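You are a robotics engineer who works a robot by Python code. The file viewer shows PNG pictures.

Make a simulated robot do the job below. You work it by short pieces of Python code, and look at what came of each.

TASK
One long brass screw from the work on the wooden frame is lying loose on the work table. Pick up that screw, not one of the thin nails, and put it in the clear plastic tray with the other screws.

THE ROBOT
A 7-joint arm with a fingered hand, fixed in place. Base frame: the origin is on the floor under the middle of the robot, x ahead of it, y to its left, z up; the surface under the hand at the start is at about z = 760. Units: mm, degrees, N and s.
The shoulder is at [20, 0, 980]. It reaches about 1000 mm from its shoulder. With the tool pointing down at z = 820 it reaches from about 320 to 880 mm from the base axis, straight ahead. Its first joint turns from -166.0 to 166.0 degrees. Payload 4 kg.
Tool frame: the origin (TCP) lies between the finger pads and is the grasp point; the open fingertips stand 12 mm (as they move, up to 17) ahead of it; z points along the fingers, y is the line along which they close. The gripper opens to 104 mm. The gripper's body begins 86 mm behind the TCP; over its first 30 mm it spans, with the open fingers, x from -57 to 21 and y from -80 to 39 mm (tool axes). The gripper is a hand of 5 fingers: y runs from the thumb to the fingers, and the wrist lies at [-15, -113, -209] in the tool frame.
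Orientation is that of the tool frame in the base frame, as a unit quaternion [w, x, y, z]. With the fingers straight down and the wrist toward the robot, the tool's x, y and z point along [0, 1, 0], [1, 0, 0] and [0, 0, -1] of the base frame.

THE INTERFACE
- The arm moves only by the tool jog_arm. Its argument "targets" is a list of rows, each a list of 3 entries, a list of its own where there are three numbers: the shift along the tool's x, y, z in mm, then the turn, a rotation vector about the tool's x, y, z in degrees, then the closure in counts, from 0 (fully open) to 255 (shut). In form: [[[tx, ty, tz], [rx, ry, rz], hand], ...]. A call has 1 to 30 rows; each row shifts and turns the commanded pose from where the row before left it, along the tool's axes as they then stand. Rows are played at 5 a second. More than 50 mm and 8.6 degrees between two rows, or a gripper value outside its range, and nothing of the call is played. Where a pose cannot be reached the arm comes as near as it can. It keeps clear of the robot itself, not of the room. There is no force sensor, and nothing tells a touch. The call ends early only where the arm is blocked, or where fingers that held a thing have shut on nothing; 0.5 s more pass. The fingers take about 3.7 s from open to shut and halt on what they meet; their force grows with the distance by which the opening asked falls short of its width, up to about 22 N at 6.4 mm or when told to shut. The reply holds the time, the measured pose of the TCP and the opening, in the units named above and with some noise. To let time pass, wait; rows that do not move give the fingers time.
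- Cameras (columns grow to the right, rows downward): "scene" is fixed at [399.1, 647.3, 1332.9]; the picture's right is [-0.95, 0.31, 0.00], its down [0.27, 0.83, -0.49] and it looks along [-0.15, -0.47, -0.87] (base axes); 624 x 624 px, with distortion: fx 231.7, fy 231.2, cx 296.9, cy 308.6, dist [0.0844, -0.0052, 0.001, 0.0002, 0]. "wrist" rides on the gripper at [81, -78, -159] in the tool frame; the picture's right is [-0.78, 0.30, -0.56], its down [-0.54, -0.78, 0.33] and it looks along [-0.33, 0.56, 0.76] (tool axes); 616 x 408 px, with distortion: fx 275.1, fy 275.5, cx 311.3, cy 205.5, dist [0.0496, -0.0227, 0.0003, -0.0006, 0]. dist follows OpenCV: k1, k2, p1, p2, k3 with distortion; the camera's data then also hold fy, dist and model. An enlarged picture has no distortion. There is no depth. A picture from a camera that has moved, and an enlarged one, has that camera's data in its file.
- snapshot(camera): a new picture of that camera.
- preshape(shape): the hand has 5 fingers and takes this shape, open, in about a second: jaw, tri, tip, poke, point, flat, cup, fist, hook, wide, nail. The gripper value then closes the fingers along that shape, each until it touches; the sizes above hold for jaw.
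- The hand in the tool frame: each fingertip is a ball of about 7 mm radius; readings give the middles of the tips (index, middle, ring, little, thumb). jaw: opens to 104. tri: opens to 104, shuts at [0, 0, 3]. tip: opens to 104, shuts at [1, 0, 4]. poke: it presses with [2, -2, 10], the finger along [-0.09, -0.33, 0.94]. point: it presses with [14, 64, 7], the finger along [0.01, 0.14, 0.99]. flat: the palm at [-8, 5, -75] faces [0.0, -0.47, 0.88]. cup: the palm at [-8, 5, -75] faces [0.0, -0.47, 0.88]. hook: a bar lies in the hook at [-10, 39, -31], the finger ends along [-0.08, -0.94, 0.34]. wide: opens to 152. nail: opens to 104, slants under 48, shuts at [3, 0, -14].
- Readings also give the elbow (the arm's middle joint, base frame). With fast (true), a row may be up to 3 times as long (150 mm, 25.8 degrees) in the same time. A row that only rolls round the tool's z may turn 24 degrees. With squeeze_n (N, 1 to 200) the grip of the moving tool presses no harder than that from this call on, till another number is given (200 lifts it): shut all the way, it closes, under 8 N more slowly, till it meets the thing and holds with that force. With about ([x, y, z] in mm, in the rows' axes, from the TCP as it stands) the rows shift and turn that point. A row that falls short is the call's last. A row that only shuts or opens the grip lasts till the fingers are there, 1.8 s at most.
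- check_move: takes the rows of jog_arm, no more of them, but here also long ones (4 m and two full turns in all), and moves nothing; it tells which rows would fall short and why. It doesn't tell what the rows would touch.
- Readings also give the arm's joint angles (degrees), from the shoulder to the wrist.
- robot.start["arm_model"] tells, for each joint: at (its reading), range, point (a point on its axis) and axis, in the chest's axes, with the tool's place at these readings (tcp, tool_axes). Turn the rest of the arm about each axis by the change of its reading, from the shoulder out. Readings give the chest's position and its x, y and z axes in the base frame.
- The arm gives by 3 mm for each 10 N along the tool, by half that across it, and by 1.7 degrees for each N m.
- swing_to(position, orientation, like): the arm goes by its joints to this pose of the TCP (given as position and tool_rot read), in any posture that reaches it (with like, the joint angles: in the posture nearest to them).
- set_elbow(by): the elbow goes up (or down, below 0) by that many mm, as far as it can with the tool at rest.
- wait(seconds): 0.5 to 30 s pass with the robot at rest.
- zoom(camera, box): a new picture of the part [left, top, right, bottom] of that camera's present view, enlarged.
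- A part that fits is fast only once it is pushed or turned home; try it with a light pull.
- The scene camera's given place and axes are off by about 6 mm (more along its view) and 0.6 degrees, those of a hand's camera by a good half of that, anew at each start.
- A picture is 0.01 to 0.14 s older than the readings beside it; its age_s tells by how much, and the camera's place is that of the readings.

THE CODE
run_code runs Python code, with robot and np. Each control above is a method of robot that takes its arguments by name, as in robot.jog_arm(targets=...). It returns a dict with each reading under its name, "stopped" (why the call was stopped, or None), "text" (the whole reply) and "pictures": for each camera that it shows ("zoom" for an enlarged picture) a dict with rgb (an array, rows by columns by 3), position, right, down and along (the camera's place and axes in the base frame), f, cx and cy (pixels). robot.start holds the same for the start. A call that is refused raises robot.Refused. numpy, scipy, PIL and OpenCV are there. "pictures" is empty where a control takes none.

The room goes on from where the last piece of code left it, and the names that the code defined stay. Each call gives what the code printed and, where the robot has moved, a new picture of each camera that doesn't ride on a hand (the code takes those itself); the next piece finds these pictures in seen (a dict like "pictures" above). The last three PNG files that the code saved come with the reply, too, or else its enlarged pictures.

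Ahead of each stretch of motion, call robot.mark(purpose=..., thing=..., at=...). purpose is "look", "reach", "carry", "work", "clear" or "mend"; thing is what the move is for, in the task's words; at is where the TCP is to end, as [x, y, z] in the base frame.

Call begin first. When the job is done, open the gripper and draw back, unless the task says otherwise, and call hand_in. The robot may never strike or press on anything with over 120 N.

Request:
begin()

```text
The code runs in /workdir/runs/start0.
t: 0.0
position: [222.0, 439.3, 1061.5]
tool_rot: [0.0, 0.707, 0.707, 0.0]
grip_width: 103.7
shape: jaw
fingertips: [[6.3, 58.0, 3.2], [-11.0, 58.6, 4.1], [-28.3, 58.7, -0.3], [-43.2, 56.8, -19.2], [-0.6, -58.8, 1.9]]
joint angles: [-77.7, 9.5, 0.6, 93.3, -38.2, 72.8, 88.5]
elbow: [31.8, 61.1, 1353.1]
chest position: [-0.2, 0.2, 979.8]
chest axes: [[1.0, 0.0004, 0.0], [-0.0004, 1.0, 0.0], [0.0, 0.0, 1.0]]
at 0 s; pictures: scene
```

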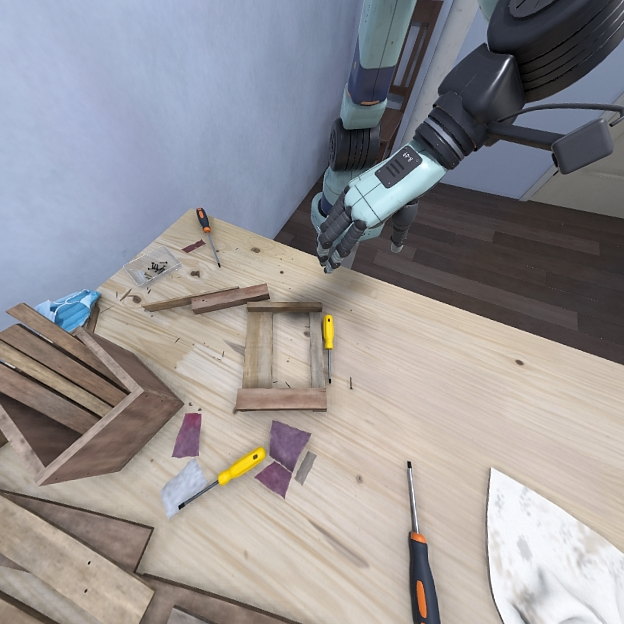

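```python
print(robot.start.keys())
print(robot.start['arm_model'])
from PIL import Image
def save(p,n): Image.fromarray(p['rgb']).save(n)
z=robot.zoom(camera='scene',box=[290,330,394,434]); save(z['pictures']['zoom'],'a.png'); print(z['text'])
z=robot.zoom(camera='scene',box=[100,220,204,324]); save(z['pictures']['zoom'],'b.png')
z=robot.snapshot(camera='wrist'); save(z['pictures']['wrist'],'c.png'); print({k:v for k,v in z['pictures']['wrist'].items() if k!='rgb'})
```

```text
dict_keys(['stopped', 'text', 't', 'position', 'tool_rot', 'grip_width', 'shape', 'fingertips', 'joint angles', 'elbow', 'chest position', 'chest axes', 'pictures', 'arm_model'])
{'at': [-77.68, 9.51, 0.63, 93.26, -38.19, 72.82, 88.51], 'range': [[-164.0, 164.0], [-84.0, 118.0], [-147.0, 147.0], [2.0, 152.0], [-164.0, 164.0], [-115.0, 115.0], [-172.0, 172.0]], 'point': [[20.0, 0.0, -190.0], [20.0, 0.0, 0.0], [24.0, 18.4, 112.4], [33.4, 61.3, 374.8], [57.4, 177.4, 347.9], [108.4, 424.2, 290.8], [150.5, 424.3, 234.9]], 'axis': [[0.0, 0.0, -1.0], [-0.977, 0.2133, 0.0], [0.0352, 0.1613, 0.9863], [-0.9792, 0.2028, 0.0018], [0.1974, 0.9551, -0.2209], [-0.7984, 0.0258, -0.6016], [0.6018, 0.0002, -0.7986]], 'slides': [False, False, False, False, False, False, False], 'tcp': [221.9, 439.3, 81.6], 'tool_axes': [[-0.0003, 1.0, 0.0], [1.0, 0.0003, 0.0], [0.0, 0.0, -1.0]]}
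6.08 times; it has an f, cx and cy of its own
{'position': array([ 144. ,  520.7, 1220.1]), 'right': array([ 0.2956, -0.7758,  0.5574]), 'down': array([-0.7766, -0.535 , -0.3328]), 'along': array([ 0.5564, -0.3344, -0.7606]), 'f': 275.1, 'cx': 311.3, 'cy': 205.5, 'fy': 275.5, 'dist': array([ 0.0496, -0.0227,  0.0003, -0.0006,  0.    ]), 'model': 'radial', 'age_s': 0.101}
at 0 s; pictures: a.png, b.png, c.png
```

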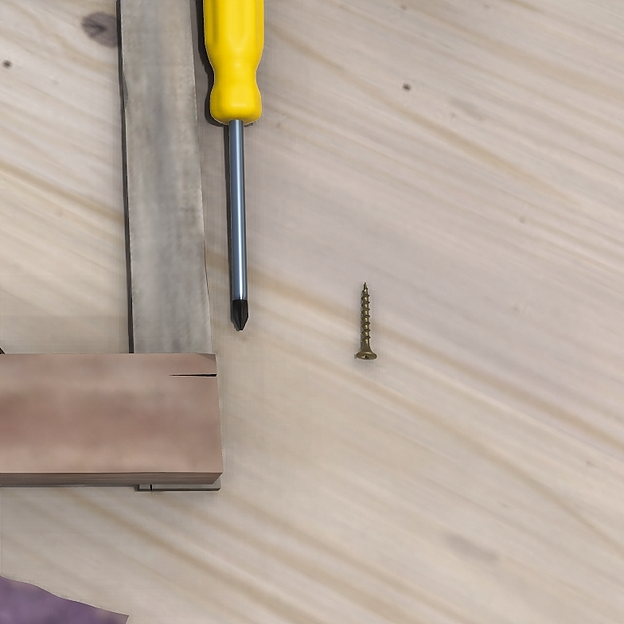

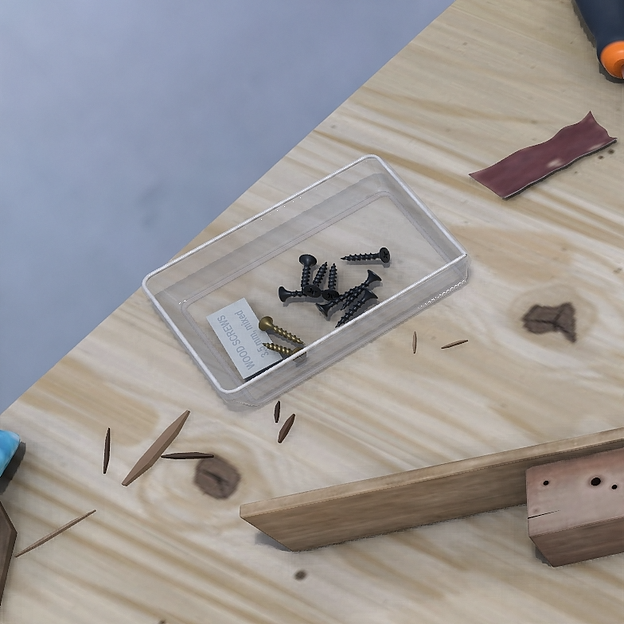

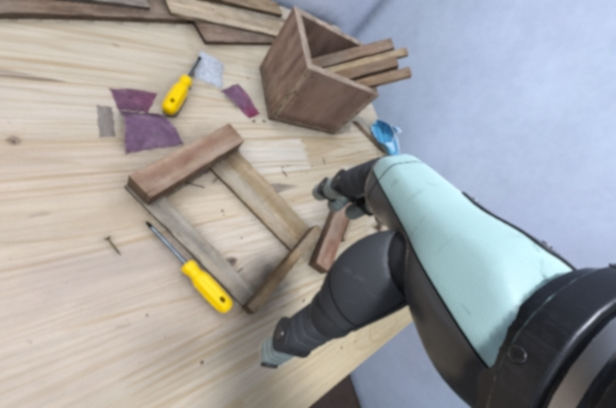

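```python
zs=robot.zoom(camera='scene',box=[325,357,377,409])['pictures']['zoom']; save(zs,'a.png')
zw=robot.zoom(camera='wrist',box=[80,212,146,278])['pictures']['zoom']; save(zw,'b.png')
z3=robot.zoom(camera='scene',box=[160,290,330,460])['pictures']['zoom']; save(z3,'c.png')
for p in (zs,zw): print({k:v for k,v in p.items() if k!='rgb'}, p['rgb'].shape)
```

```text
{'position': array([ 399.1,  647.3, 1332.9]), 'right': array([-0.9502,  0.3116,  0.    ]), 'down': array([ 0.2709,  0.8261, -0.4941]), 'along': array([-0.1539, -0.4695, -0.8694]), 'f': 2814.8, 'cx': -335.8, 'cy': -579.4, 'age_s': 0.1} (624, 624, 3)
{'position': array([ 144. ,  520.7, 1220.1]), 'right': array([ 0.2956, -0.7758,  0.5574]), 'down': array([-0.7766, -0.535 , -0.3328]), 'along': array([ 0.5564, -0.3344, -0.7606]), 'f': 1742.3, 'cx': 1537.1, 'cy': -39.8, 'age_s': 0.101} (411, 616, 3)
at 0 s; pictures: a.png, b.png, c.png
```

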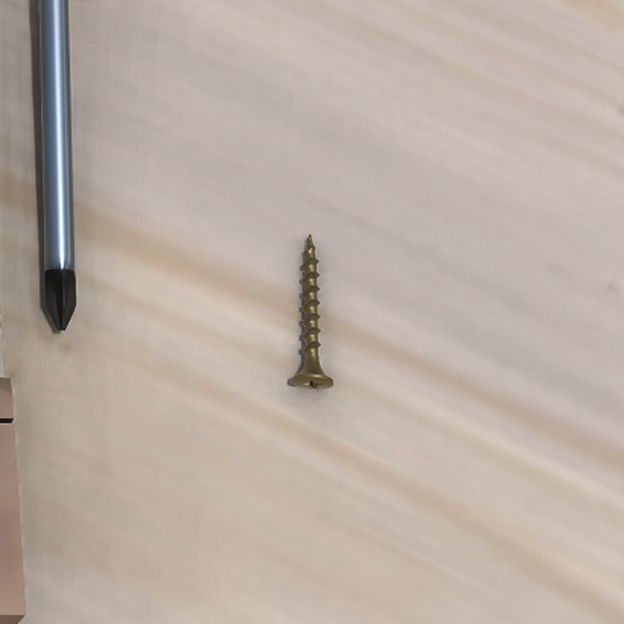

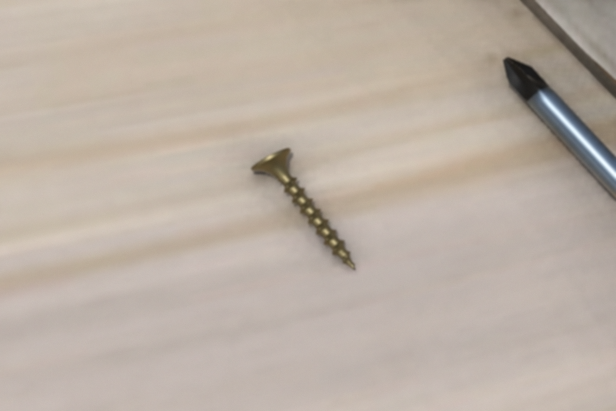

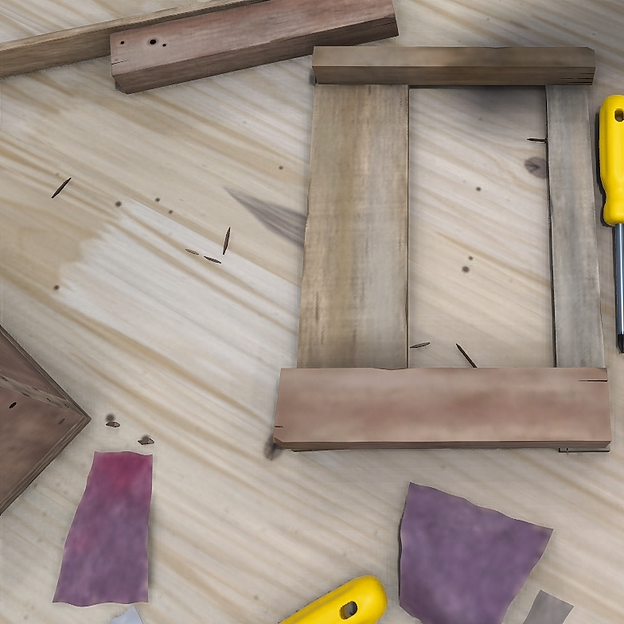

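```python
import cv2
from scipy.spatial.transform import Rotation as Rot
def ray(p,u,v):
    if 'dist' in p:
        K=np.array([[p['f'],0,p['cx']],[0,p['fy'],p['cy']],[0,0,1]])
        x,y=cv2.undistortPoints(np.array([[[u,v]]],float),K,np.array(p['dist'],float)).ravel()
    else: x=(u-p['cx'])/p['f']; y=(v-p['cy'])/p['f']
    d=np.array(p['right'])*x+np.array(p['down'])*y+np.array(p['along'])
    return np.array(p['position'],float), d/np.linalg.norm(d)
def onz(p,u,v,z):
    o,d=ray(p,u,v); return o+d*(z-o[2])/d[2]
def tri(*rs):
    A=np.zeros((3,3));b=np.zeros(3)
    for o,d in rs:
        M=np.eye(3)-np.outer(d,d);A+=M;b+=M@o
    X=np.linalg.solve(A,b)
    return X,[round(float(np.linalg.norm(np.cross(X-o,d))),1) for o,d in rs]
def proj(p,X):
    d=np.array(X,float)-p['position']; c=np.array([d@p['right'],d@p['down'],d@p['along']])
    if 'dist' in p:
        K=np.array([[p['f'],0,p['cx']],[0,p['fy'],p['cy']],[0,0,1]])
        return cv2.projectPoints(c[None],np.zeros(3),np.zeros(3),K,np.array(p['dist'],float))[0].ravel()
    return np.array([p['cx']+p['f']*c[0]/c[2],p['cy']+p['f']*c[1]/c[2]])
np.set_printoptions(precision=2,suppress=True)
print('tip',tri(ray(zs,309.5,235),ray(zw,354,269)))
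print('head',tri(ray(zs,310.5,381),ray(zw,271,160)))
print('sd tip',tri(ray(zs,59,331),ray(zw,505,60)))
for z in (760,763):
  print(onz(zs,309.5,235,z),onz(zs,310.5,381,z),onz(zw,354,269,z),onz(zw,271,160,z))
zt=robot.zoom(camera='scene',box=[110,225,194,309])['pictures']['zoom']; save(zt,'a.png')
zf=robot.zoom(camera='wrist',box=[100,110,340,320])['pictures']['zoom']; save(zf,'b.png')
zg=robot.zoom(camera='scene',box=[220,285,370,435])['pictures']['zoom']; save(zg,'c.png')
```

```text
tip (array([229.97, 557.42, 751.71]), [1.6, 1.6])
head (array([242.46, 584.14, 754.52]), [1.7, 1.7])
sd tip (array([286.2 , 559.23, 753.52]), [1.3, 1.3])
[233.09 557.29 760.  ] [244.76 583.22 760.  ] [227.73 558.17 760.  ] [240.52 584.91 760.  ]
[233.96 557.76 763.  ] [245.56 583.56 763.  ] [227.18 557.93 763.  ] [239.89 584.49 763.  ]
at 0 s; pictures: a.png, b.png, c.png
```

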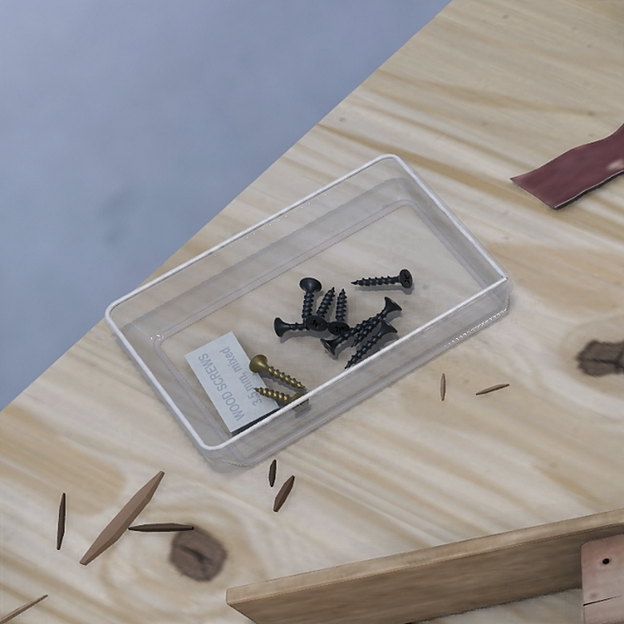

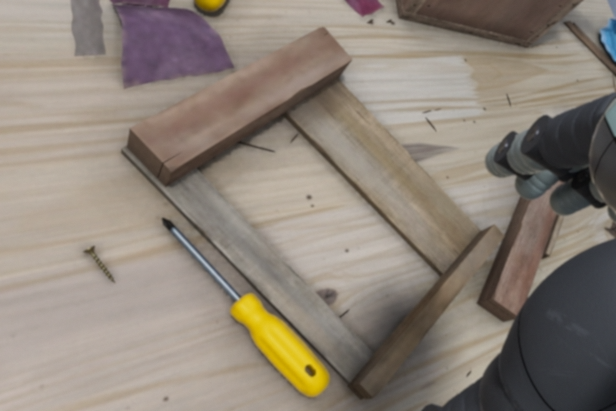

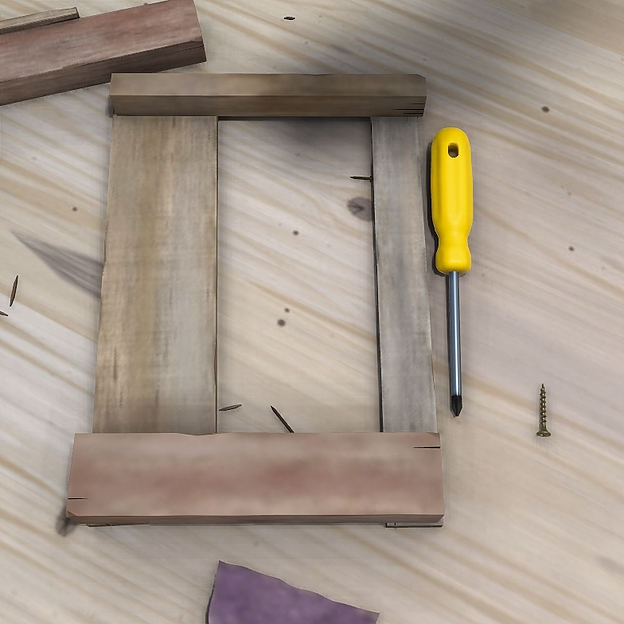

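```python
for z in (775,785):
    C=np.array([onz(zt,u,v,z) for u,v in [(104,311),(395,151),(510,278),(207,453)]]); print(z,C,C.mean(0),np.linalg.norm(C-np.roll(C,1,0),axis=1))
print('bottom',[onz(zt,u,v,755) for u,v in [(153,338),(405,198),(508,312),(232,470)]])
for n,a,b in [('corner top',(443,515),(131,129)),('corner top2',(439,433),(165,161)),('dot',(281,323),(311,205)),('dot2',(287,310),(308,197)),('dot3',(296,233),(347,250)),('dot4',(571,248),(165,397)),('handle hole',(453,150),(309,370)),('far top',(67,516),(324,27))]:
    print(n,tri(ray(zg,*a),ray(zf,*b)))
robot.mark(purpose='reach',thing='long brass screw',at=[236,571,765])
r=robot.preshape(shape='nail'); print(r['text'])
```

```text
775 [[743.12  48.62 775.  ]
 [626.46  -5.75 775.  ]
 [585.23  82.18 775.  ]
 [703.5  135.33 775.  ]] [664.58  65.1  775.  ] [ 95.33 128.71  97.11 129.67]
785 [[736.96  59.35 785.  ]
 [622.38   5.96 785.  ]
 [581.89  92.31 785.  ]
 [698.05 144.51 785.  ]] [659.82  75.53 785.  ] [ 93.63 126.4   95.37 127.34]
bottom [array([735.7 ,  48.75, 755.  ]), array([631.88,   1.11, 755.  ]), array([594.21,  80.6 , 755.  ]), array([704.98, 128.72, 755.  ])]
corner top (array([319.3 , 608.53, 794.94]), [0.9, 0.9])
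corner top2 (array([307.34, 574.16, 807.21]), [3.3, 3.3])
dot (array([366.25, 467.58, 736.24]), [0.8, 0.8])
dot2 (array([360.73, 472.88, 763.24]), [3.0, 3.0])
dot3 (array([340.31, 419.51, 749.65]), [0.3, 0.3])
dot4 (array([176.69, 485.48, 750.11]), [2.1, 2.1])
handle hole (array([229.19, 406.67, 773.06]), [1.3, 1.3])
far top (array([503.21, 547.58, 794.68]), [0.6, 0.6])
t: 0.9
position: [222.1, 439.2, 1061.6]
tool_rot: [0.0, 0.707, 0.707, 0.0]
grip_width: 103.0
shape: nail
fingertips: [[2.0, 58.4, 2.8], [-9.0, -4.3, -42.0], [-24.3, -7.5, -49.4], [-37.1, -9.0, -56.3], [-0.6, -58.8, 1.9]]
joint angles: [-77.7, 9.5, 0.6, 93.3, -38.2, 72.8, 88.5]
elbow: [31.8, 61.1, 1353.1]
chest position: [-0.2, 0.2, 979.8]
chest axes: [[1.0, 0.0, 0.0], [0.0, 1.0, 0.0], [0.0, 0.0, 1.0]]
at 1 s; pictures: scene
```

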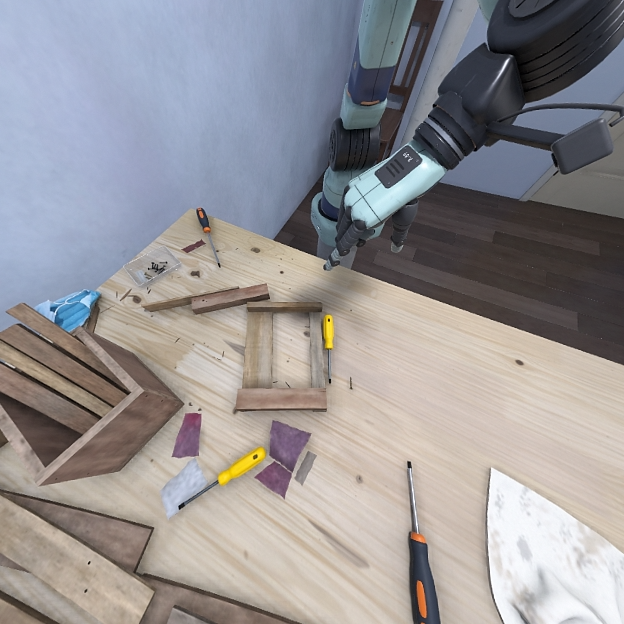

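```python
R0=np.array([[0,1,0],[1,0,0],[0,0,-1]],float).T
def Ryaw(d): return Rot.from_euler('z',d,degrees=True).as_matrix()@R0
cmd={'p':np.array([222.0,439.3,1061.5]),'R':R0.copy(),'g':0}
def rows_from(poses):
    p,R=cmd['p'],cmd['R'];rows=[]
    for q,S,g in poses:
        rows.append([(R.T@(q-p)).tolist(),Rot.from_matrix(R.T@S).as_rotvec(degrees=True).tolist(),int(round(g))]);p,R=q,S
    return rows
def line(q,S,g,n,ease=True):
    q=np.array(q,float);rv=Rot.from_matrix(cmd['R'].T@S).as_rotvec();out=[]
    for i in range(1,n+1):
        t=i/n; s=(0.5*t+0.5*(3*t*t-2*t**3)) if ease else t
        out.append((cmd['p']+(q-cmd['p'])*s,cmd['R']@Rot.from_rotvec(rv*s).as_matrix(),cmd['g']+(g-cmd['g'])*t))
    return out
def play(poses,**kw):
    r=robot.jog_arm(targets=rows_from(poses),**kw)
    cmd.update(p=poses[-1][0].copy(),R=poses[-1][1].copy(),g=poses[-1][2])
    print(r['text']);print('stopped',r['stopped']);return r
P=line([235,570,850],Ryaw(-25),205,13)
c=robot.check_move(targets=rows_from(P));print(c['text'])
c=robot.check_move(targets=rows_from([P[-1],(np.array([235,570,745.]),Ryaw(-25),205)]));print(c['text'])
```

```text
every row is in reach
fingertips at the last pose, as now bent (base frame): [[288.0, 546.0, 847.0], [227.0, 563.0, 892.0], [217.0, 551.0, 900.0], [211.0, 540.0, 906.0], [181.0, 595.0, 848.0]]
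every row is in reach
fingertips at the last pose, as now bent (base frame): [[288.0, 546.0, 742.0], [227.0, 564.0, 787.0], [217.0, 551.0, 795.0], [211.0, 540.0, 801.0], [181.0, 595.0, 743.0]]
at 1 s; pictures: scene
```

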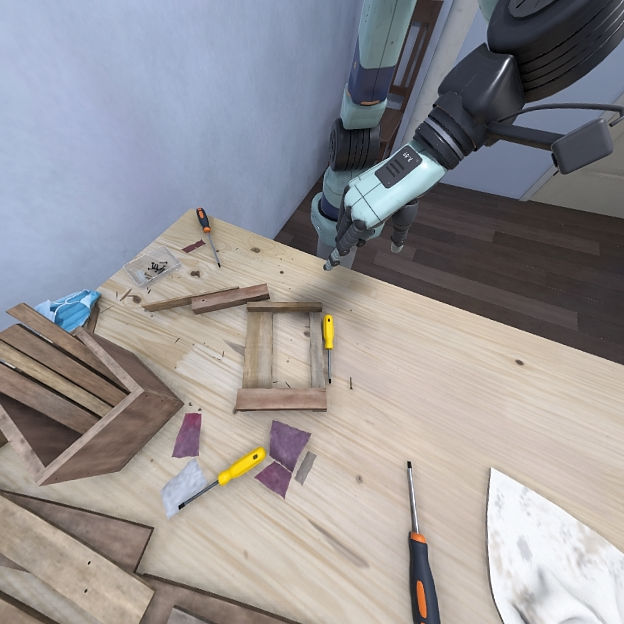

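```python
r1=play(P)
w1=robot.snapshot(camera='wrist')['pictures']['wrist'];save(w1,'a.png')
def zoom_at(cam,full,X,hw,hh=None):
    u,v=proj(full,X);hh=hh or hw
    return robot.zoom(camera=cam,box=[int(u-hw),int(v-hh),int(u+hw),int(v+hh)])['pictures']['zoom']
zw1=zoom_at('wrist',w1,[236,571,755],51,34);save(zw1,'b.png')
S0=robot.start['pictures']['scene']
zs1=zoom_at('scene',S0,[236,571,810],52);save(zs1,'c.png')
```

```text
t: 4.2
position: [235.1, 569.2, 850.5]
tool_rot: [0.001, 0.844, 0.537, -0.001]
grip_width: 20.6
shape: nail
fingertips: [[3.9, 15.8, -14.1], [-7.7, -3.7, -49.0], [-25.8, -6.8, -55.3], [-36.6, -8.8, -62.5], [1.7, -17.5, -16.1]]
joint angles: [-81.3, 47.2, -2.0, 70.9, -35.3, 75.9, 118.0]
elbow: [62.6, 277.5, 1237.8]
joints allow a turn about the tool's z of: [80.0, -240.0]
chest position: [-0.2, 0.2, 979.8]
chest axes: [[1.0, 0.0, 0.0], [0.0, 1.0, 0.0], [0.0, 0.0, 1.0]]
stopped None
at 4 s; pictures: scene, a.png, b.png, c.png
```

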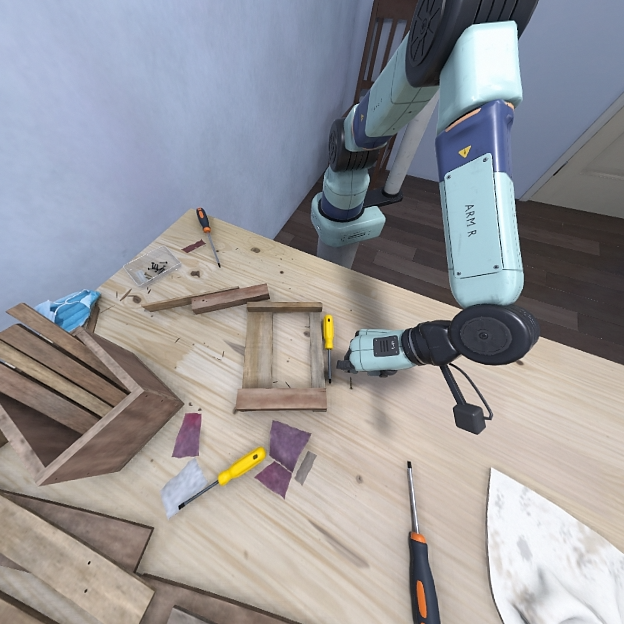

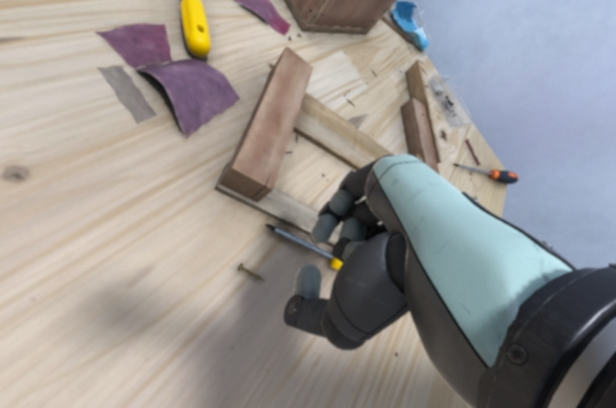

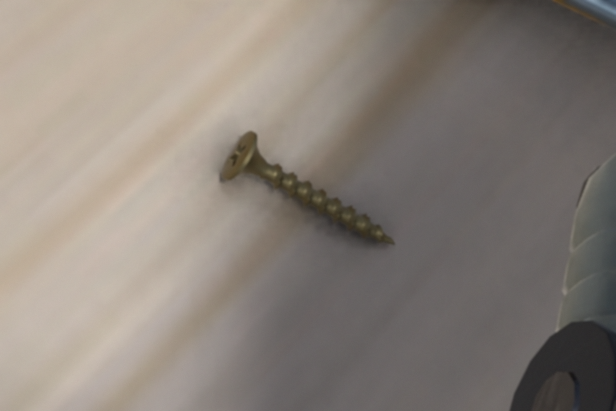

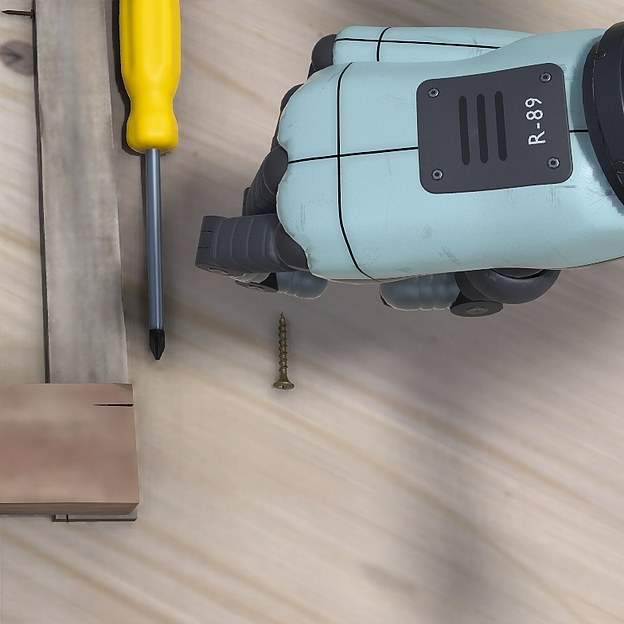

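```python
print('tip',tri(ray(zs,309.5,235),ray(zw,354,269),ray(zw1,394,242)),tri(ray(zw,354,269),ray(zw1,394,242)),tri(ray(zs,309.5,235),ray(zw1,394,242)))
print('head',tri(ray(zs,310.5,383),ray(zw,271,159),ray(zw1,237,157)),tri(ray(zw,271,159),ray(zw1,237,157)),tri(ray(zs,310.5,383),ray(zw1,237,157)))
za=robot.zoom(camera='wrist',box=[250,190,400,340])['pictures']['zoom']; 
Rm=Rot.from_quat(np.roll(r1['tool_rot'],-1)).as_matrix()
im=za['rgb'].copy()
for t in r1['fingertips']:
    X=np.array(r1['position'])+Rm@np.array(t);u,v=proj(za,X);rad=7*za['f']/((X-za['position'])@za['along'])
    cv2.circle(im,(int(u),int(v)),int(rad),(255,0,0),1)
Image.fromarray(im).save('a.png')
zb=robot.zoom(camera='wrist',box=[395,60,505,140])['pictures']['zoom']; save(zb,'b.png')
im=zs1['rgb'].copy()
for t in r1['fingertips']:
    X=np.array(r1['position'])+Rm@np.array(t);u,v=proj(zs1,X);rad=7*zs1['f']/((X-zs1['position'])@zs1['along'])
    cv2.circle(im,(int(u),int(v)),int(rad),(255,0,0),1)
Image.fromarray(im).save('c.png')
```

```text
tip (array([230.47, 557.23, 754.67]), [1.3, 2.2, 1.0]) (array([229.47, 558.23, 757.9 ]), [1.3, 1.3]) (array([231.34, 556.3 , 754.17]), [0.1, 0.1])
head (array([242.98, 584.16, 756.35]), [1.4, 2.1, 0.7]) (array([241.9 , 585.04, 759.67]), [1.1, 1.1]) (array([243.72, 583.16, 755.31]), [0.1, 0.1])
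at 4 s; pictures: a.png, b.png, c.png
```

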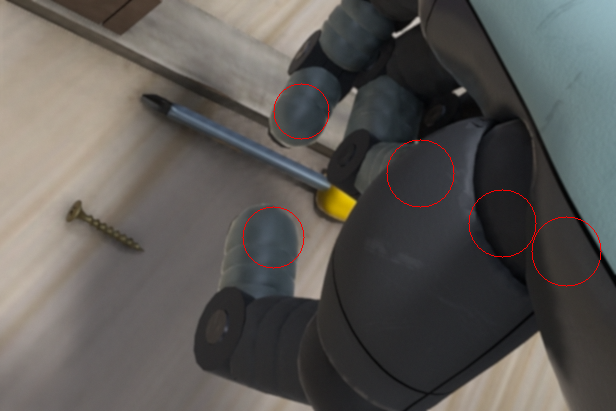

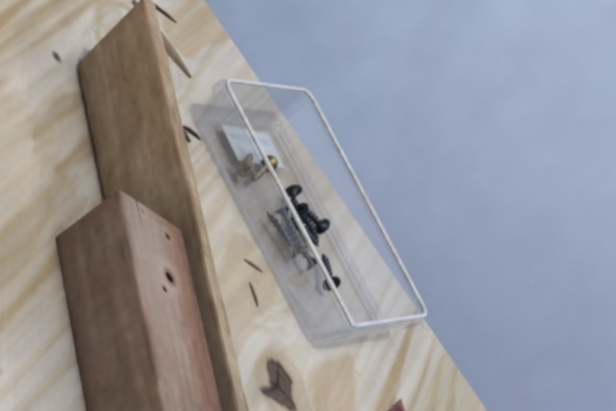

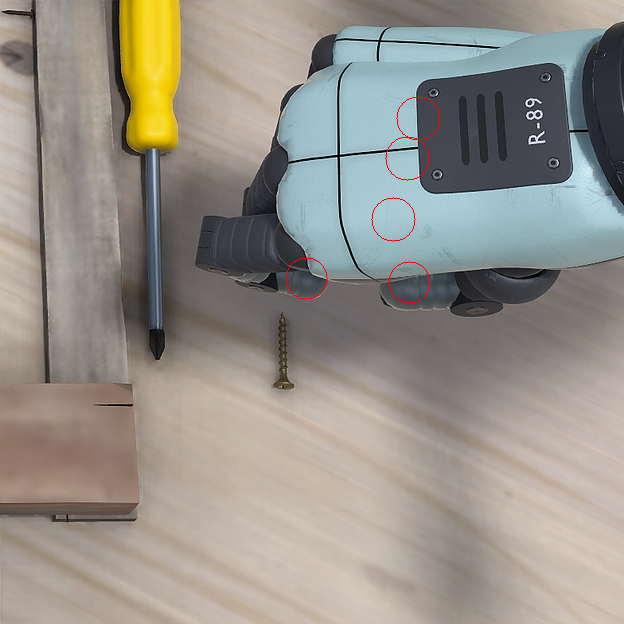

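```python
zc=robot.zoom(camera='wrist',box=[170,30,410,230])['pictures']['zoom']; save(zc,'a.png')
zd=robot.zoom(camera='wrist',box=[0,10,260,190])['pictures']['zoom']; save(zd,'b.png')
ze=robot.zoom(camera='scene',box=[240,390,380,530])['pictures']['zoom']; save(ze,'c.png')
for n,a,b in [('A',(107,313),(307,90)),('B',(393,154),(425,316)),('C',(508,278),(354,326)),('D',(208,449),(229,81))]:
    print(n,tri(ray(zt,*a),ray(zb,*b)))
```

```text
A (array([743.14,  45.54, 772.06]), [1.4, 1.4])
B (array([628.2 , -11.34, 770.47]), [1.8, 1.8])
C (array([585.61,  78.99, 773.57]), [1.5, 1.5])
D (array([703.16, 130.18, 773.41]), [1.8, 1.8])
at 4 s; pictures: a.png, b.png, c.png
```

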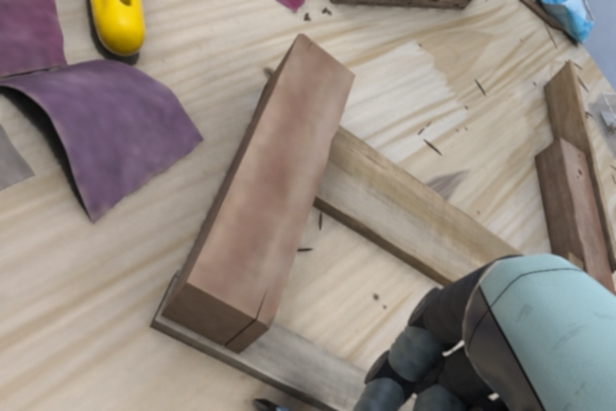

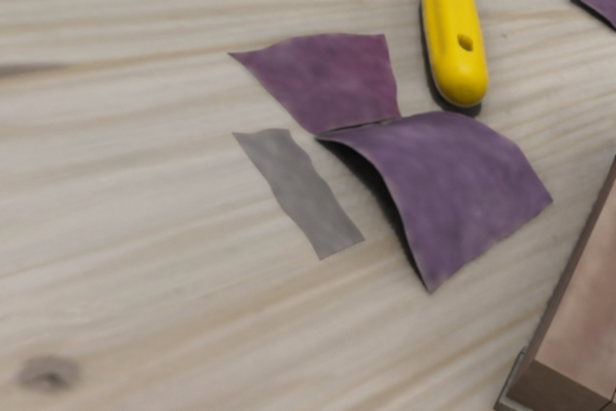

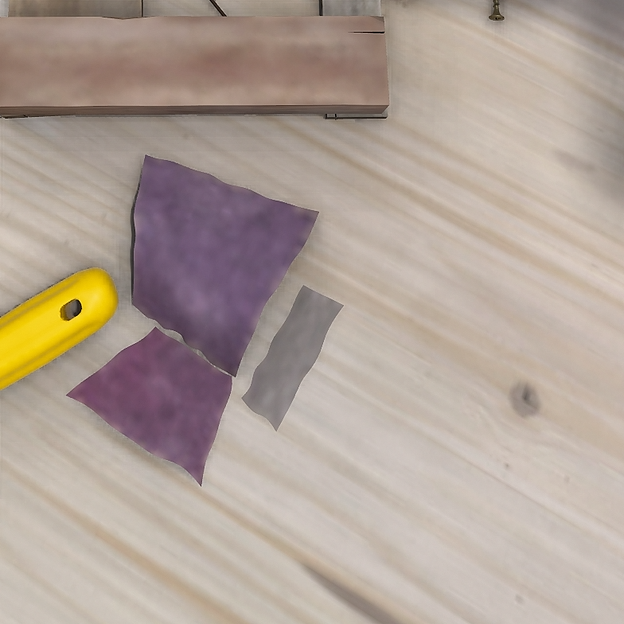

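```python
from scipy.optimize import least_squares
obs={
'tip':[('s',zs,309.5,235),('w',zw,354,269),('w',zw1,394,242)],
'head':[('s',zs,310.5,383),('w',zw,271,159),('w',zw1,237,157)],
'sd':[('s',zs,59,331),('w',zw,505,60),('w',za,142,98)],
'A':[('s',zt,107,313),('w',zb,307,90)],'B':[('s',zt,393,154),('w',zb,425,316)],
'C':[('s',zt,508,278),('w',zb,354,326)],'D':[('s',zt,208,449),('w',zb,229,81)],
'f1':[('s',zg,443,515),('w',zf,131,129),('w',zc,186,283)],
'f2':[('s',zg,67,516),('w',zf,324,27),('w',zc,301,33)],
'f3':[('s',zg,75,434),('w',zf,351,59),('w',zc,354,75)],
'dot':[('s',zg,281,323),('w',zf,308.5,197),('w',zc,376,297)],
'p1':[('s',ze,145,155),('w',zf,233,68),('w',zd,553,201)],
'p2':[('s',ze,319,212),('w',zf,123,87),('w',zd,431,294)],
'g1':[('s',ze,303,286),('w',zf,104,54),('w',zd,365,239)],
'g2':[('s',ze,344,305),('w',zf,76,56),('w',zd,320,260)],
'g3':[('s',ze,276,431),('w',zd,233,132)],
'm1':[('s',ze,201,487),('w',zd,228,54)],
'm2':[('s',ze,66,395),('w',zd,384,34)],
}
def corr(p,e):
    A=np.array([p['right'],p['down'],p['along']]).T
    q=dict(p);q['position']=np.array(p['position'])+A@e[:3]
    B=A@Rot.from_rotvec(e[3:],degrees=True).as_matrix()
    q['right'],q['down'],q['along']=B.T;return q
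def fit(obs,known=[]):
    names=list(obs)
    X0=[tri(*[ray(p,u,v) for _,p,u,v in obs[n]])[0] for n in names]
    def res(x):
        E={'s':x[:6],'w':x[6:12]};o=[x[:6]/np.array([4,4,7,.4,.4,.4]),x[6:12]/np.array([2.2,2.2,3.5,.22,.22,.22])]
        for i,n in enumerate(names):
            X=x[12+3*i:15+3*i]
            for c,p,u,v in obs[n]:
                o.append((proj(corr(p,E[c]),X)-[u,v])/np.hypot(1.2,p['f']*0.0008))
        for c,p,X,u,v,s in known: o.append((proj(corr(p,E[c]),X)-[u,v])/s)
        return np.concatenate(o)
    s=least_squares(res,np.concatenate([np.zeros(12)]+X0))
    sd=np.sqrt(np.diag(np.linalg.inv(s.jac.T@s.jac)))
    print('cost',s.cost,len(s.fun)-len(s.x),s.x[:12],sd[:12])
    out={}
    for i,n in enumerate(names): out[n]=s.x[12+3*i:15+3*i];print(n,out[n],sd[12+3*i:15+3*i])
    return {'s':s.x[:6],'w':s.x[6:12]},out
E,pts=fit(obs)
T=[np.array(r1['position'])+Rm@np.array(t) for t in r1['fingertips']]
known=[('w',za,T[0],301,112,6),('w',za,T[4],266,240,6),('s',zs1,T[0],305,280,5),('s',zs1,T[4],404,287,5)]
E,pts=fit(obs,known)
```

```text
cost 8.202916260860341 40 [-1.24 -2.34 -0.51  0.01  0.16  0.27  1.35  0.11  3.7   0.21  0.16  0.09] [2.7  2.58 3.36 0.24 0.25 0.18 1.77 1.8  2.53 0.18 0.15 0.18]
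tip [232.47 555.68 759.13] [1.56 1.7  2.95]
head [244.77 582.19 760.65] [1.51 1.66 3.  ]
sd [287.55 557.12 760.38] [1.45 1.64 3.04]
A [739.55  45.87 776.19] [4.   5.97 4.48]
B [625.18 -10.14 774.51] [3.26 6.24 4.34]
C [583.38  79.12 776.95] [2.71 5.01 4.02]
D [700.56 129.49 776.89] [3.36 4.84 4.19]
f1 [320.72 606.04 799.71] [1.43 1.55 3.06]
f2 [502.29 545.41 800.6 ] [1.64 1.65 3.26]
f3 [490.25 508.16 800.77] [1.62 1.74 3.26]
dot [366.53 472.18 757.43] [1.53 1.89 3.31]
p1 [437.01 586.49 758.8 ] [1.51 1.57 3.32]
p2 [363.87 637.4  760.25] [1.43 1.52 3.27]
g1 [381.52 663.83 759.41] [1.46 1.5  3.29]
g2 [366.55 676.99 758.9 ] [1.45 1.51 3.3 ]
g3 [411.76 711.96 759.84] [1.56 1.51 3.28]
m1 [449.24 720.12 758.88] [1.65 1.51 3.32]
m2 [497.16 669.68 758.96] [1.74 1.48 3.39]
cost 9.184712881264277 48 [-0.49 -2.39 -1.25 -0.01  0.18  0.3   0.9   0.88  2.84  0.24  0.14  0.17] [2.51 2.23 2.75 0.23 0.25 0.16 0.89 0.98 1.69 0.17 0.13 0.14]
tip [231.71 556.45 759.  ] [0.75 1.03 1.89]
head [244.04 582.99 760.55] [0.72 0.99 1.94]
sd [286.84 557.86 760.3 ] [0.75 1.   2.  ]
A [738.84  46.05 776.35] [3.79 5.51 3.56]
B [624.45 -10.12 774.43] [3.06 5.71 3.43]
C [582.67  79.23 776.88] [2.51 4.51 3.09]
D [699.89 129.72 777.05] [3.18 4.41 3.25]
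f1 [320.06 606.78 799.7 ] [0.85 0.96 2.05]
f2 [501.77 545.99 800.76] [1.43 1.23 2.24]
f3 [489.7  508.7  800.89] [1.39 1.32 2.24]
dot [365.86 472.8  757.37] [1.06 1.39 2.34]
p1 [436.48 587.18 758.9 ] [1.21 1.09 2.31]
p2 [363.3  638.18 760.3 ] [0.99 0.96 2.26]
g1 [380.99 664.62 759.5 ] [1.06 0.96 2.28]
g2 [366.01 677.81 758.99] [1.03 0.96 2.29]
g3 [411.29 712.79 760.02] [1.23 1.03 2.27]
m1 [448.8  720.92 759.13] [1.38 1.07 2.3 ]
m2 [496.72 670.41 759.24] [1.54 1.07 2.36]
at 4 s; pictures: none, as the robot has not moved
```

```python
Rg=Ryaw(-25)
G=np.array([238.3,570.6,0])-Rg@np.array([2.9,-0.5,0])
print(G)
robot.mark(purpose='reach',thing='long brass screw',at=[G[0],G[1],749])
r2=play(line([G[0],G[1]+0.3,756],Rg,216,7))
w2=robot.snapshot(camera='wrist')['pictures']['wrist']
zw2=robot.zoom(camera='wrist',box=[250,205,370,325])['pictures']['zoom'];save(zw2,'a.png')
zs2=zoom_at('scene',S0,[236,571,760],40);save(zs2,'b.png')
```

```text
[237.53 567.76   0.  ]
t: 6.3
position: [237.1, 566.7, 757.9]
tool_rot: [0.0, 0.844, 0.537, -0.001]
grip_width: 15.9
shape: nail
fingertips: [[2.1, 15.8, -12.9], [-8.6, -4.5, -46.6], [-24.9, -7.0, -55.6], [-35.8, -8.6, -60.9], [2.5, -15.9, -14.9]]
joint angles: [-81.7, 55.0, -3.1, 72.6, -36.1, 67.9, 123.3]
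elbow: [65.4, 308.1, 1197.2]
joints allow a turn about the tool's z of: [80.0, -280.0]
chest position: [-0.2, 0.2, 979.8]
chest axes: [[1.0, 0.0, 0.0], [0.0, 1.0, 0.0], [0.0, 0.0, 1.0]]
stopped None
at 6 s; pictures: scene, a.png, b.png
```

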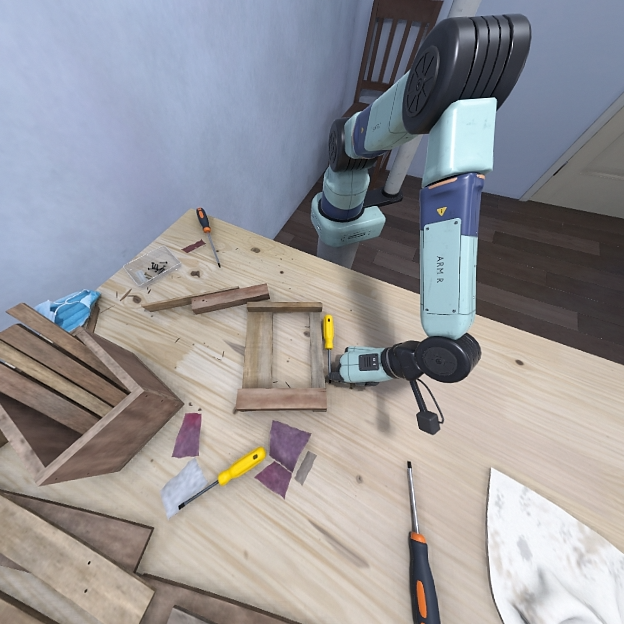

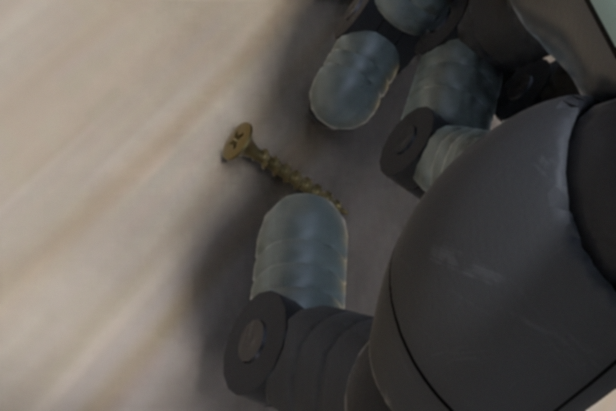

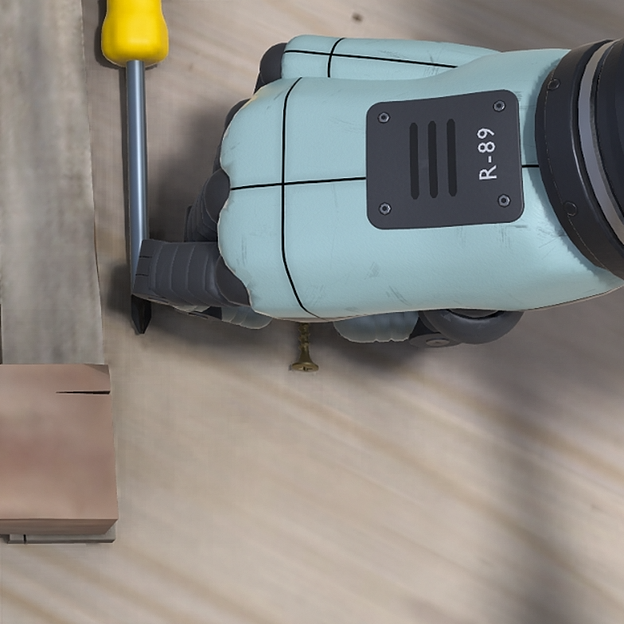

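```python
zw3=robot.zoom(camera='wrist',box=[270,225,340,280])['pictures']['zoom'];save(zw3,'a.png')
print(zw2['position'],zw3['position'])
obs['head'].append(('w',zw2,237,142))
E,pts=fit(obs,known)
for n in('tip','head'): print(proj(corr(zw2,E['w']),pts[n]),proj(corr(zw3,E['w']),pts[n]))
Rm2=Rot.from_quat(np.roll(r2['tool_rot'],-1)).as_matrix()
for n in('tip','head'): print(n,Rm2.T@(pts[n]-r2['position']))
```

```text
[201.3 674.  916. ] [201.3 674.  916. ]
cost 13.666100497388499 50 [-0.77 -2.09 -1.32  0.03  0.15  0.26  0.67  0.38  3.37  0.21  0.19  0.1 ] [2.51 2.23 2.74 0.23 0.25 0.16 0.89 0.96 1.67 0.15 0.12 0.13]
tip [232.14 556.1  758.73] [0.71 0.98 1.81]
head [244.19 582.55 761.13] [0.7  0.92 1.73]
sd [287.22 557.52 760.06] [0.73 0.94 1.91]
A [740.   45.4 776. ] [3.74 5.19 3.36]
B [625.46 -10.75 774.3 ] [3.04 5.43 3.28]
C [583.58  78.68 776.71] [2.5  4.27 2.95]
D [700.93 129.17 776.67] [3.14 4.14 3.06]
f1 [320.42 606.54 799.45] [0.84 0.92 2.  ]
f2 [502.23 545.81 800.29] [1.42 1.15 2.14]
f3 [490.17 508.51 800.46] [1.38 1.23 2.14]
dot [366.3  472.5  757.12] [1.04 1.3  2.26]
p1 [436.85 586.94 758.49] [1.2  1.01 2.21]
p2 [363.61 637.91 759.98] [0.98 0.91 2.19]
g1 [381.28 664.36 759.14] [1.05 0.92 2.2 ]
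g2 [366.29 677.53 758.64] [1.02 0.92 2.22]
g3 [411.52 712.54 759.63] [1.23 0.99 2.2 ]
m1 [449.06 720.71 758.62] [1.37 1.03 2.22]
m2 [497.05 670.24 758.68] [1.53 1.01 2.26]
[345.41 212.4 ] [426.98 311.99]
[234.64 140.49] [186.19 155.68]
tip [-11.7   -0.    -0.81]
head [17.35 -0.3  -3.26]
at 6 s; pictures: a.png
```

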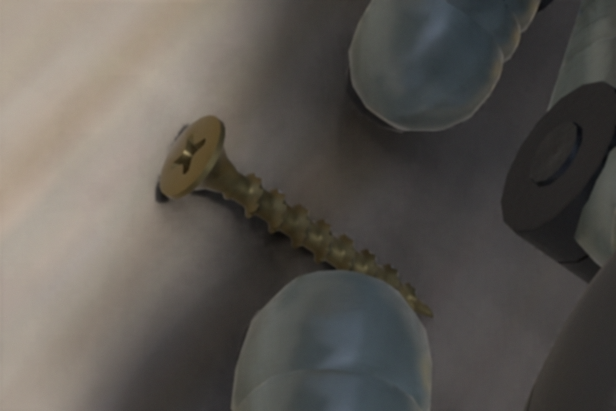

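```python
r3=play(line(cmd['p']+np.array([0.3,0.9,-9.0]),Rg,216,3),squeeze_n=5)
zw4=robot.zoom(camera='wrist',box=[270,215,360,295])['pictures']['zoom'];save(zw4,'a.png')
```

```text
t: 7.2
position: [238.2, 567.8, 752.9]
tool_rot: [0.001, 0.844, 0.536, 0.001]
grip_width: 16.7
shape: nail
fingertips: [[3.5, 14.6, -14.1], [-8.6, -4.5, -46.6], [-24.9, -7.0, -55.6], [-35.8, -8.6, -60.9], [2.5, -15.9, -14.9]]
joint angles: [-81.7, 55.6, -3.2, 72.3, -36.2, 67.6, 123.7]
elbow: [64.1, 311.8, 1195.4]
joints allow a turn about the tool's z of: [80.0, -100.0]
chest position: [-0.3, -0.0, 979.8]
chest axes: [[1.0, 0.0, 0.0001], [0.0, 1.0, 0.0003], [-0.0001, -0.0003, 1.0]]
stopped None
at 7 s; pictures: scene, a.png
```

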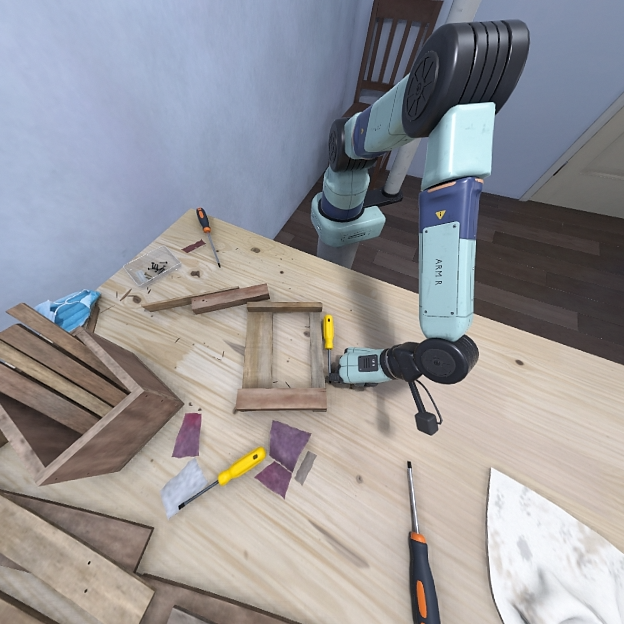

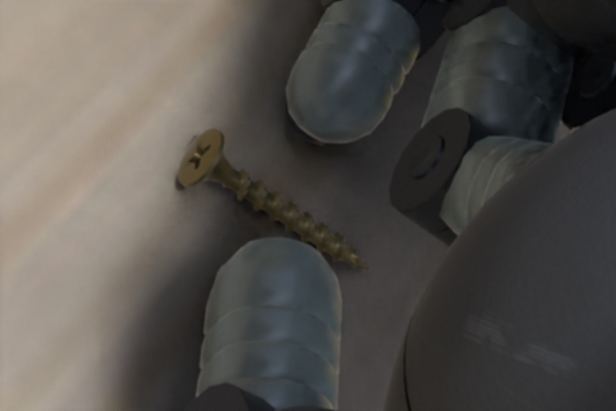

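```python
q=cmd['p']+np.array([0,0,2.5])
r4=play([(q,Rg,255),(q,Rg,255)],squeeze_n=5)
zw5=robot.zoom(camera='wrist',box=[270,215,360,295])['pictures']['zoom'];save(zw5,'a.png')
zs5=zoom_at('scene',S0,[236,571,760],30);save(zs5,'b.png')
```

```text
t: 8.3
position: [239.7, 568.1, 752.1]
tool_rot: [0.002, 0.844, 0.536, 0.001]
grip_width: 9.0
shape: nail
fingertips: [[4.4, 8.3, -14.3], [-8.6, -4.5, -46.6], [-24.9, -7.0, -55.6], [-35.8, -8.6, -60.9], [1.0, -15.1, -15.6]]
joint angles: [-81.7, 55.7, -3.3, 72.3, -36.2, 67.6, 123.7]
elbow: [64.1, 311.8, 1195.4]
joints allow a turn about the tool's z of: [80.0, -100.0]
chest position: [-0.2, 0.1, 979.8]
chest axes: [[1.0, 0.0, 0.0], [0.0, 1.0, 0.0001], [0.0, -0.0001, 1.0]]
stopped None
at 8 s; pictures: scene, a.png, b.png
```

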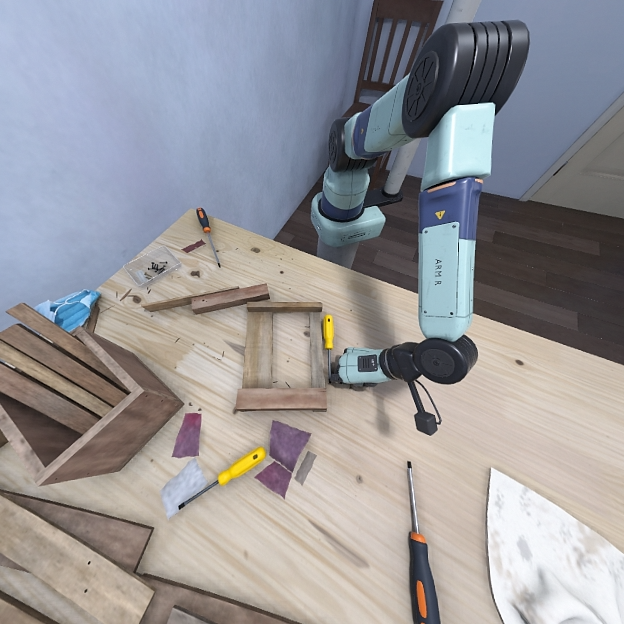

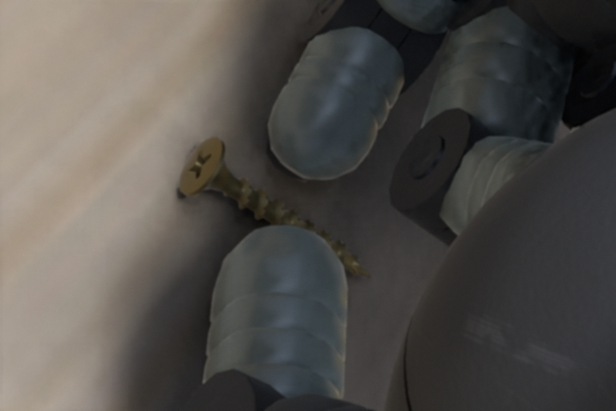

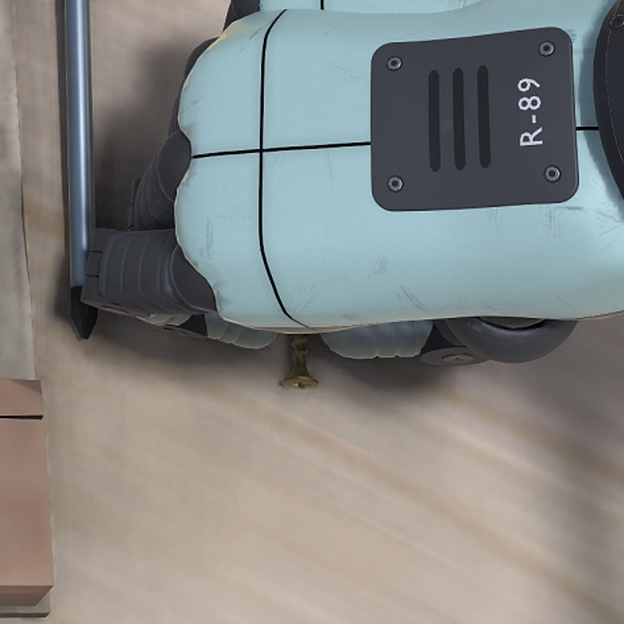

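```python
r5=robot.wait(seconds=0.6);print(r5['text'])
zw5=robot.zoom(camera='wrist',box=[270,215,360,295])['pictures']['zoom'];save(zw5,'a.png')
zs5=zoom_at('scene',S0,[236,571,760],30);save(zs5,'b.png')
```

```text
t: 8.9
position: [237.9, 568.4, 751.8]
tool_rot: [0.002, 0.844, 0.536, 0.0]
grip_width: 3.4
shape: nail
fingertips: [[4.2, 3.4, -15.2], [-9.4, -3.8, -50.0], [-25.0, -7.4, -58.3], [-36.2, -8.0, -63.8], [3.3, -11.2, -16.1]]
joint angles: [-81.7, 55.7, -3.2, 72.3, -36.2, 67.6, 123.6]
elbow: [65.7, 312.4, 1193.3]
chest position: [-0.2, 0.1, 979.8]
chest axes: [[1.0, 0.0, 0.0], [0.0, 1.0, 0.0001], [0.0, -0.0001, 1.0]]
at 9 s; pictures: scene, a.png, b.png
```

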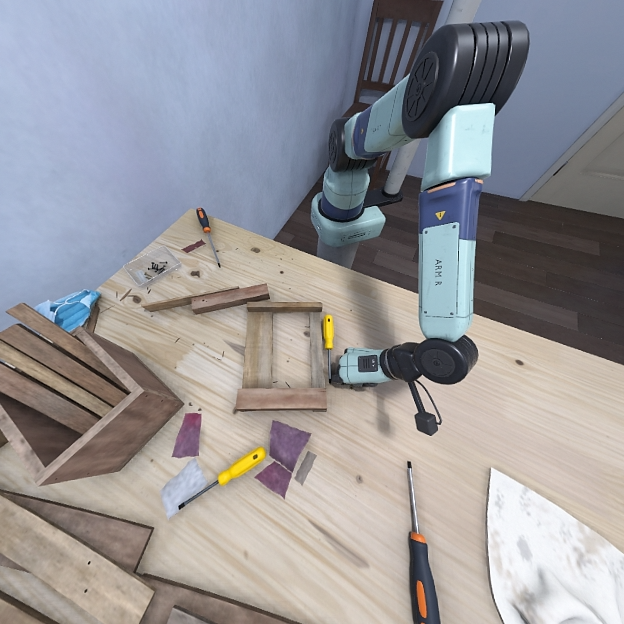

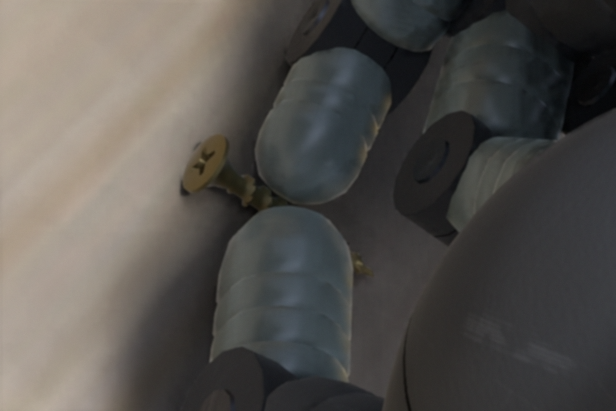

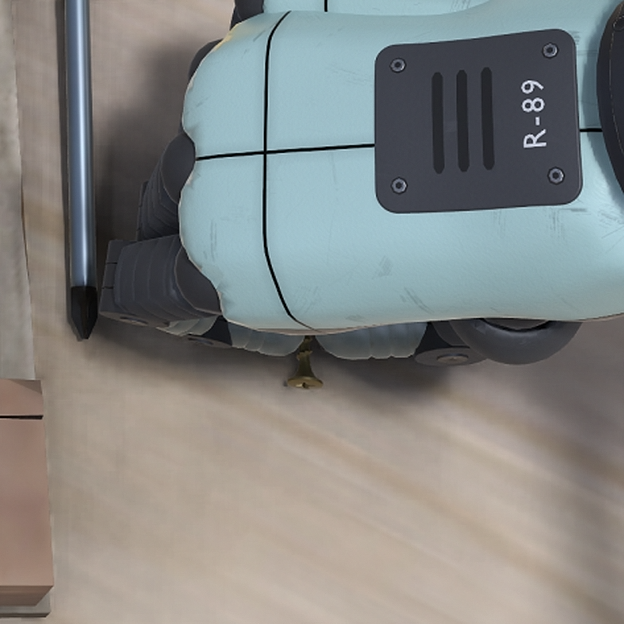

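```python
robot.mark(purpose='carry',thing='long brass screw',at=[662,61,775])
p0=cmd['p'].copy()
r6=play([(p0+np.array([0,0,d]),Rg,255) for d in (4,11,19,27,35,43)])
zw6=robot.zoom(camera='wrist',box=[270,215,360,295])['pictures']['zoom'];save(zw6,'a.png')
zs6=zoom_at('scene',S0,[236,571,780],30);save(zs6,'b.png')
```

```text
t: 10.7
position: [237.4, 568.0, 793.2]
tool_rot: [0.001, 0.844, 0.537, -0.001]
grip_width: 0.0
shape: nail
fingertips: [[4.7, 2.9, -13.9], [-8.3, -2.6, -57.3], [-25.7, -5.3, -64.6], [-37.3, -5.9, -68.9], [2.9, -10.0, -14.8]]
joint angles: [-81.6, 51.8, -3.1, 72.2, -35.4, 70.7, 121.1]
elbow: [60.8, 293.4, 1214.8]
joints allow a turn about the tool's z of: [80.0, -280.0]
chest position: [-0.2, 0.2, 979.8]
chest axes: [[1.0, 0.0, 0.0], [0.0, 1.0, 0.0], [0.0, 0.0, 1.0]]
stopped None
at 11 s; pictures: scene, a.png, b.png
```

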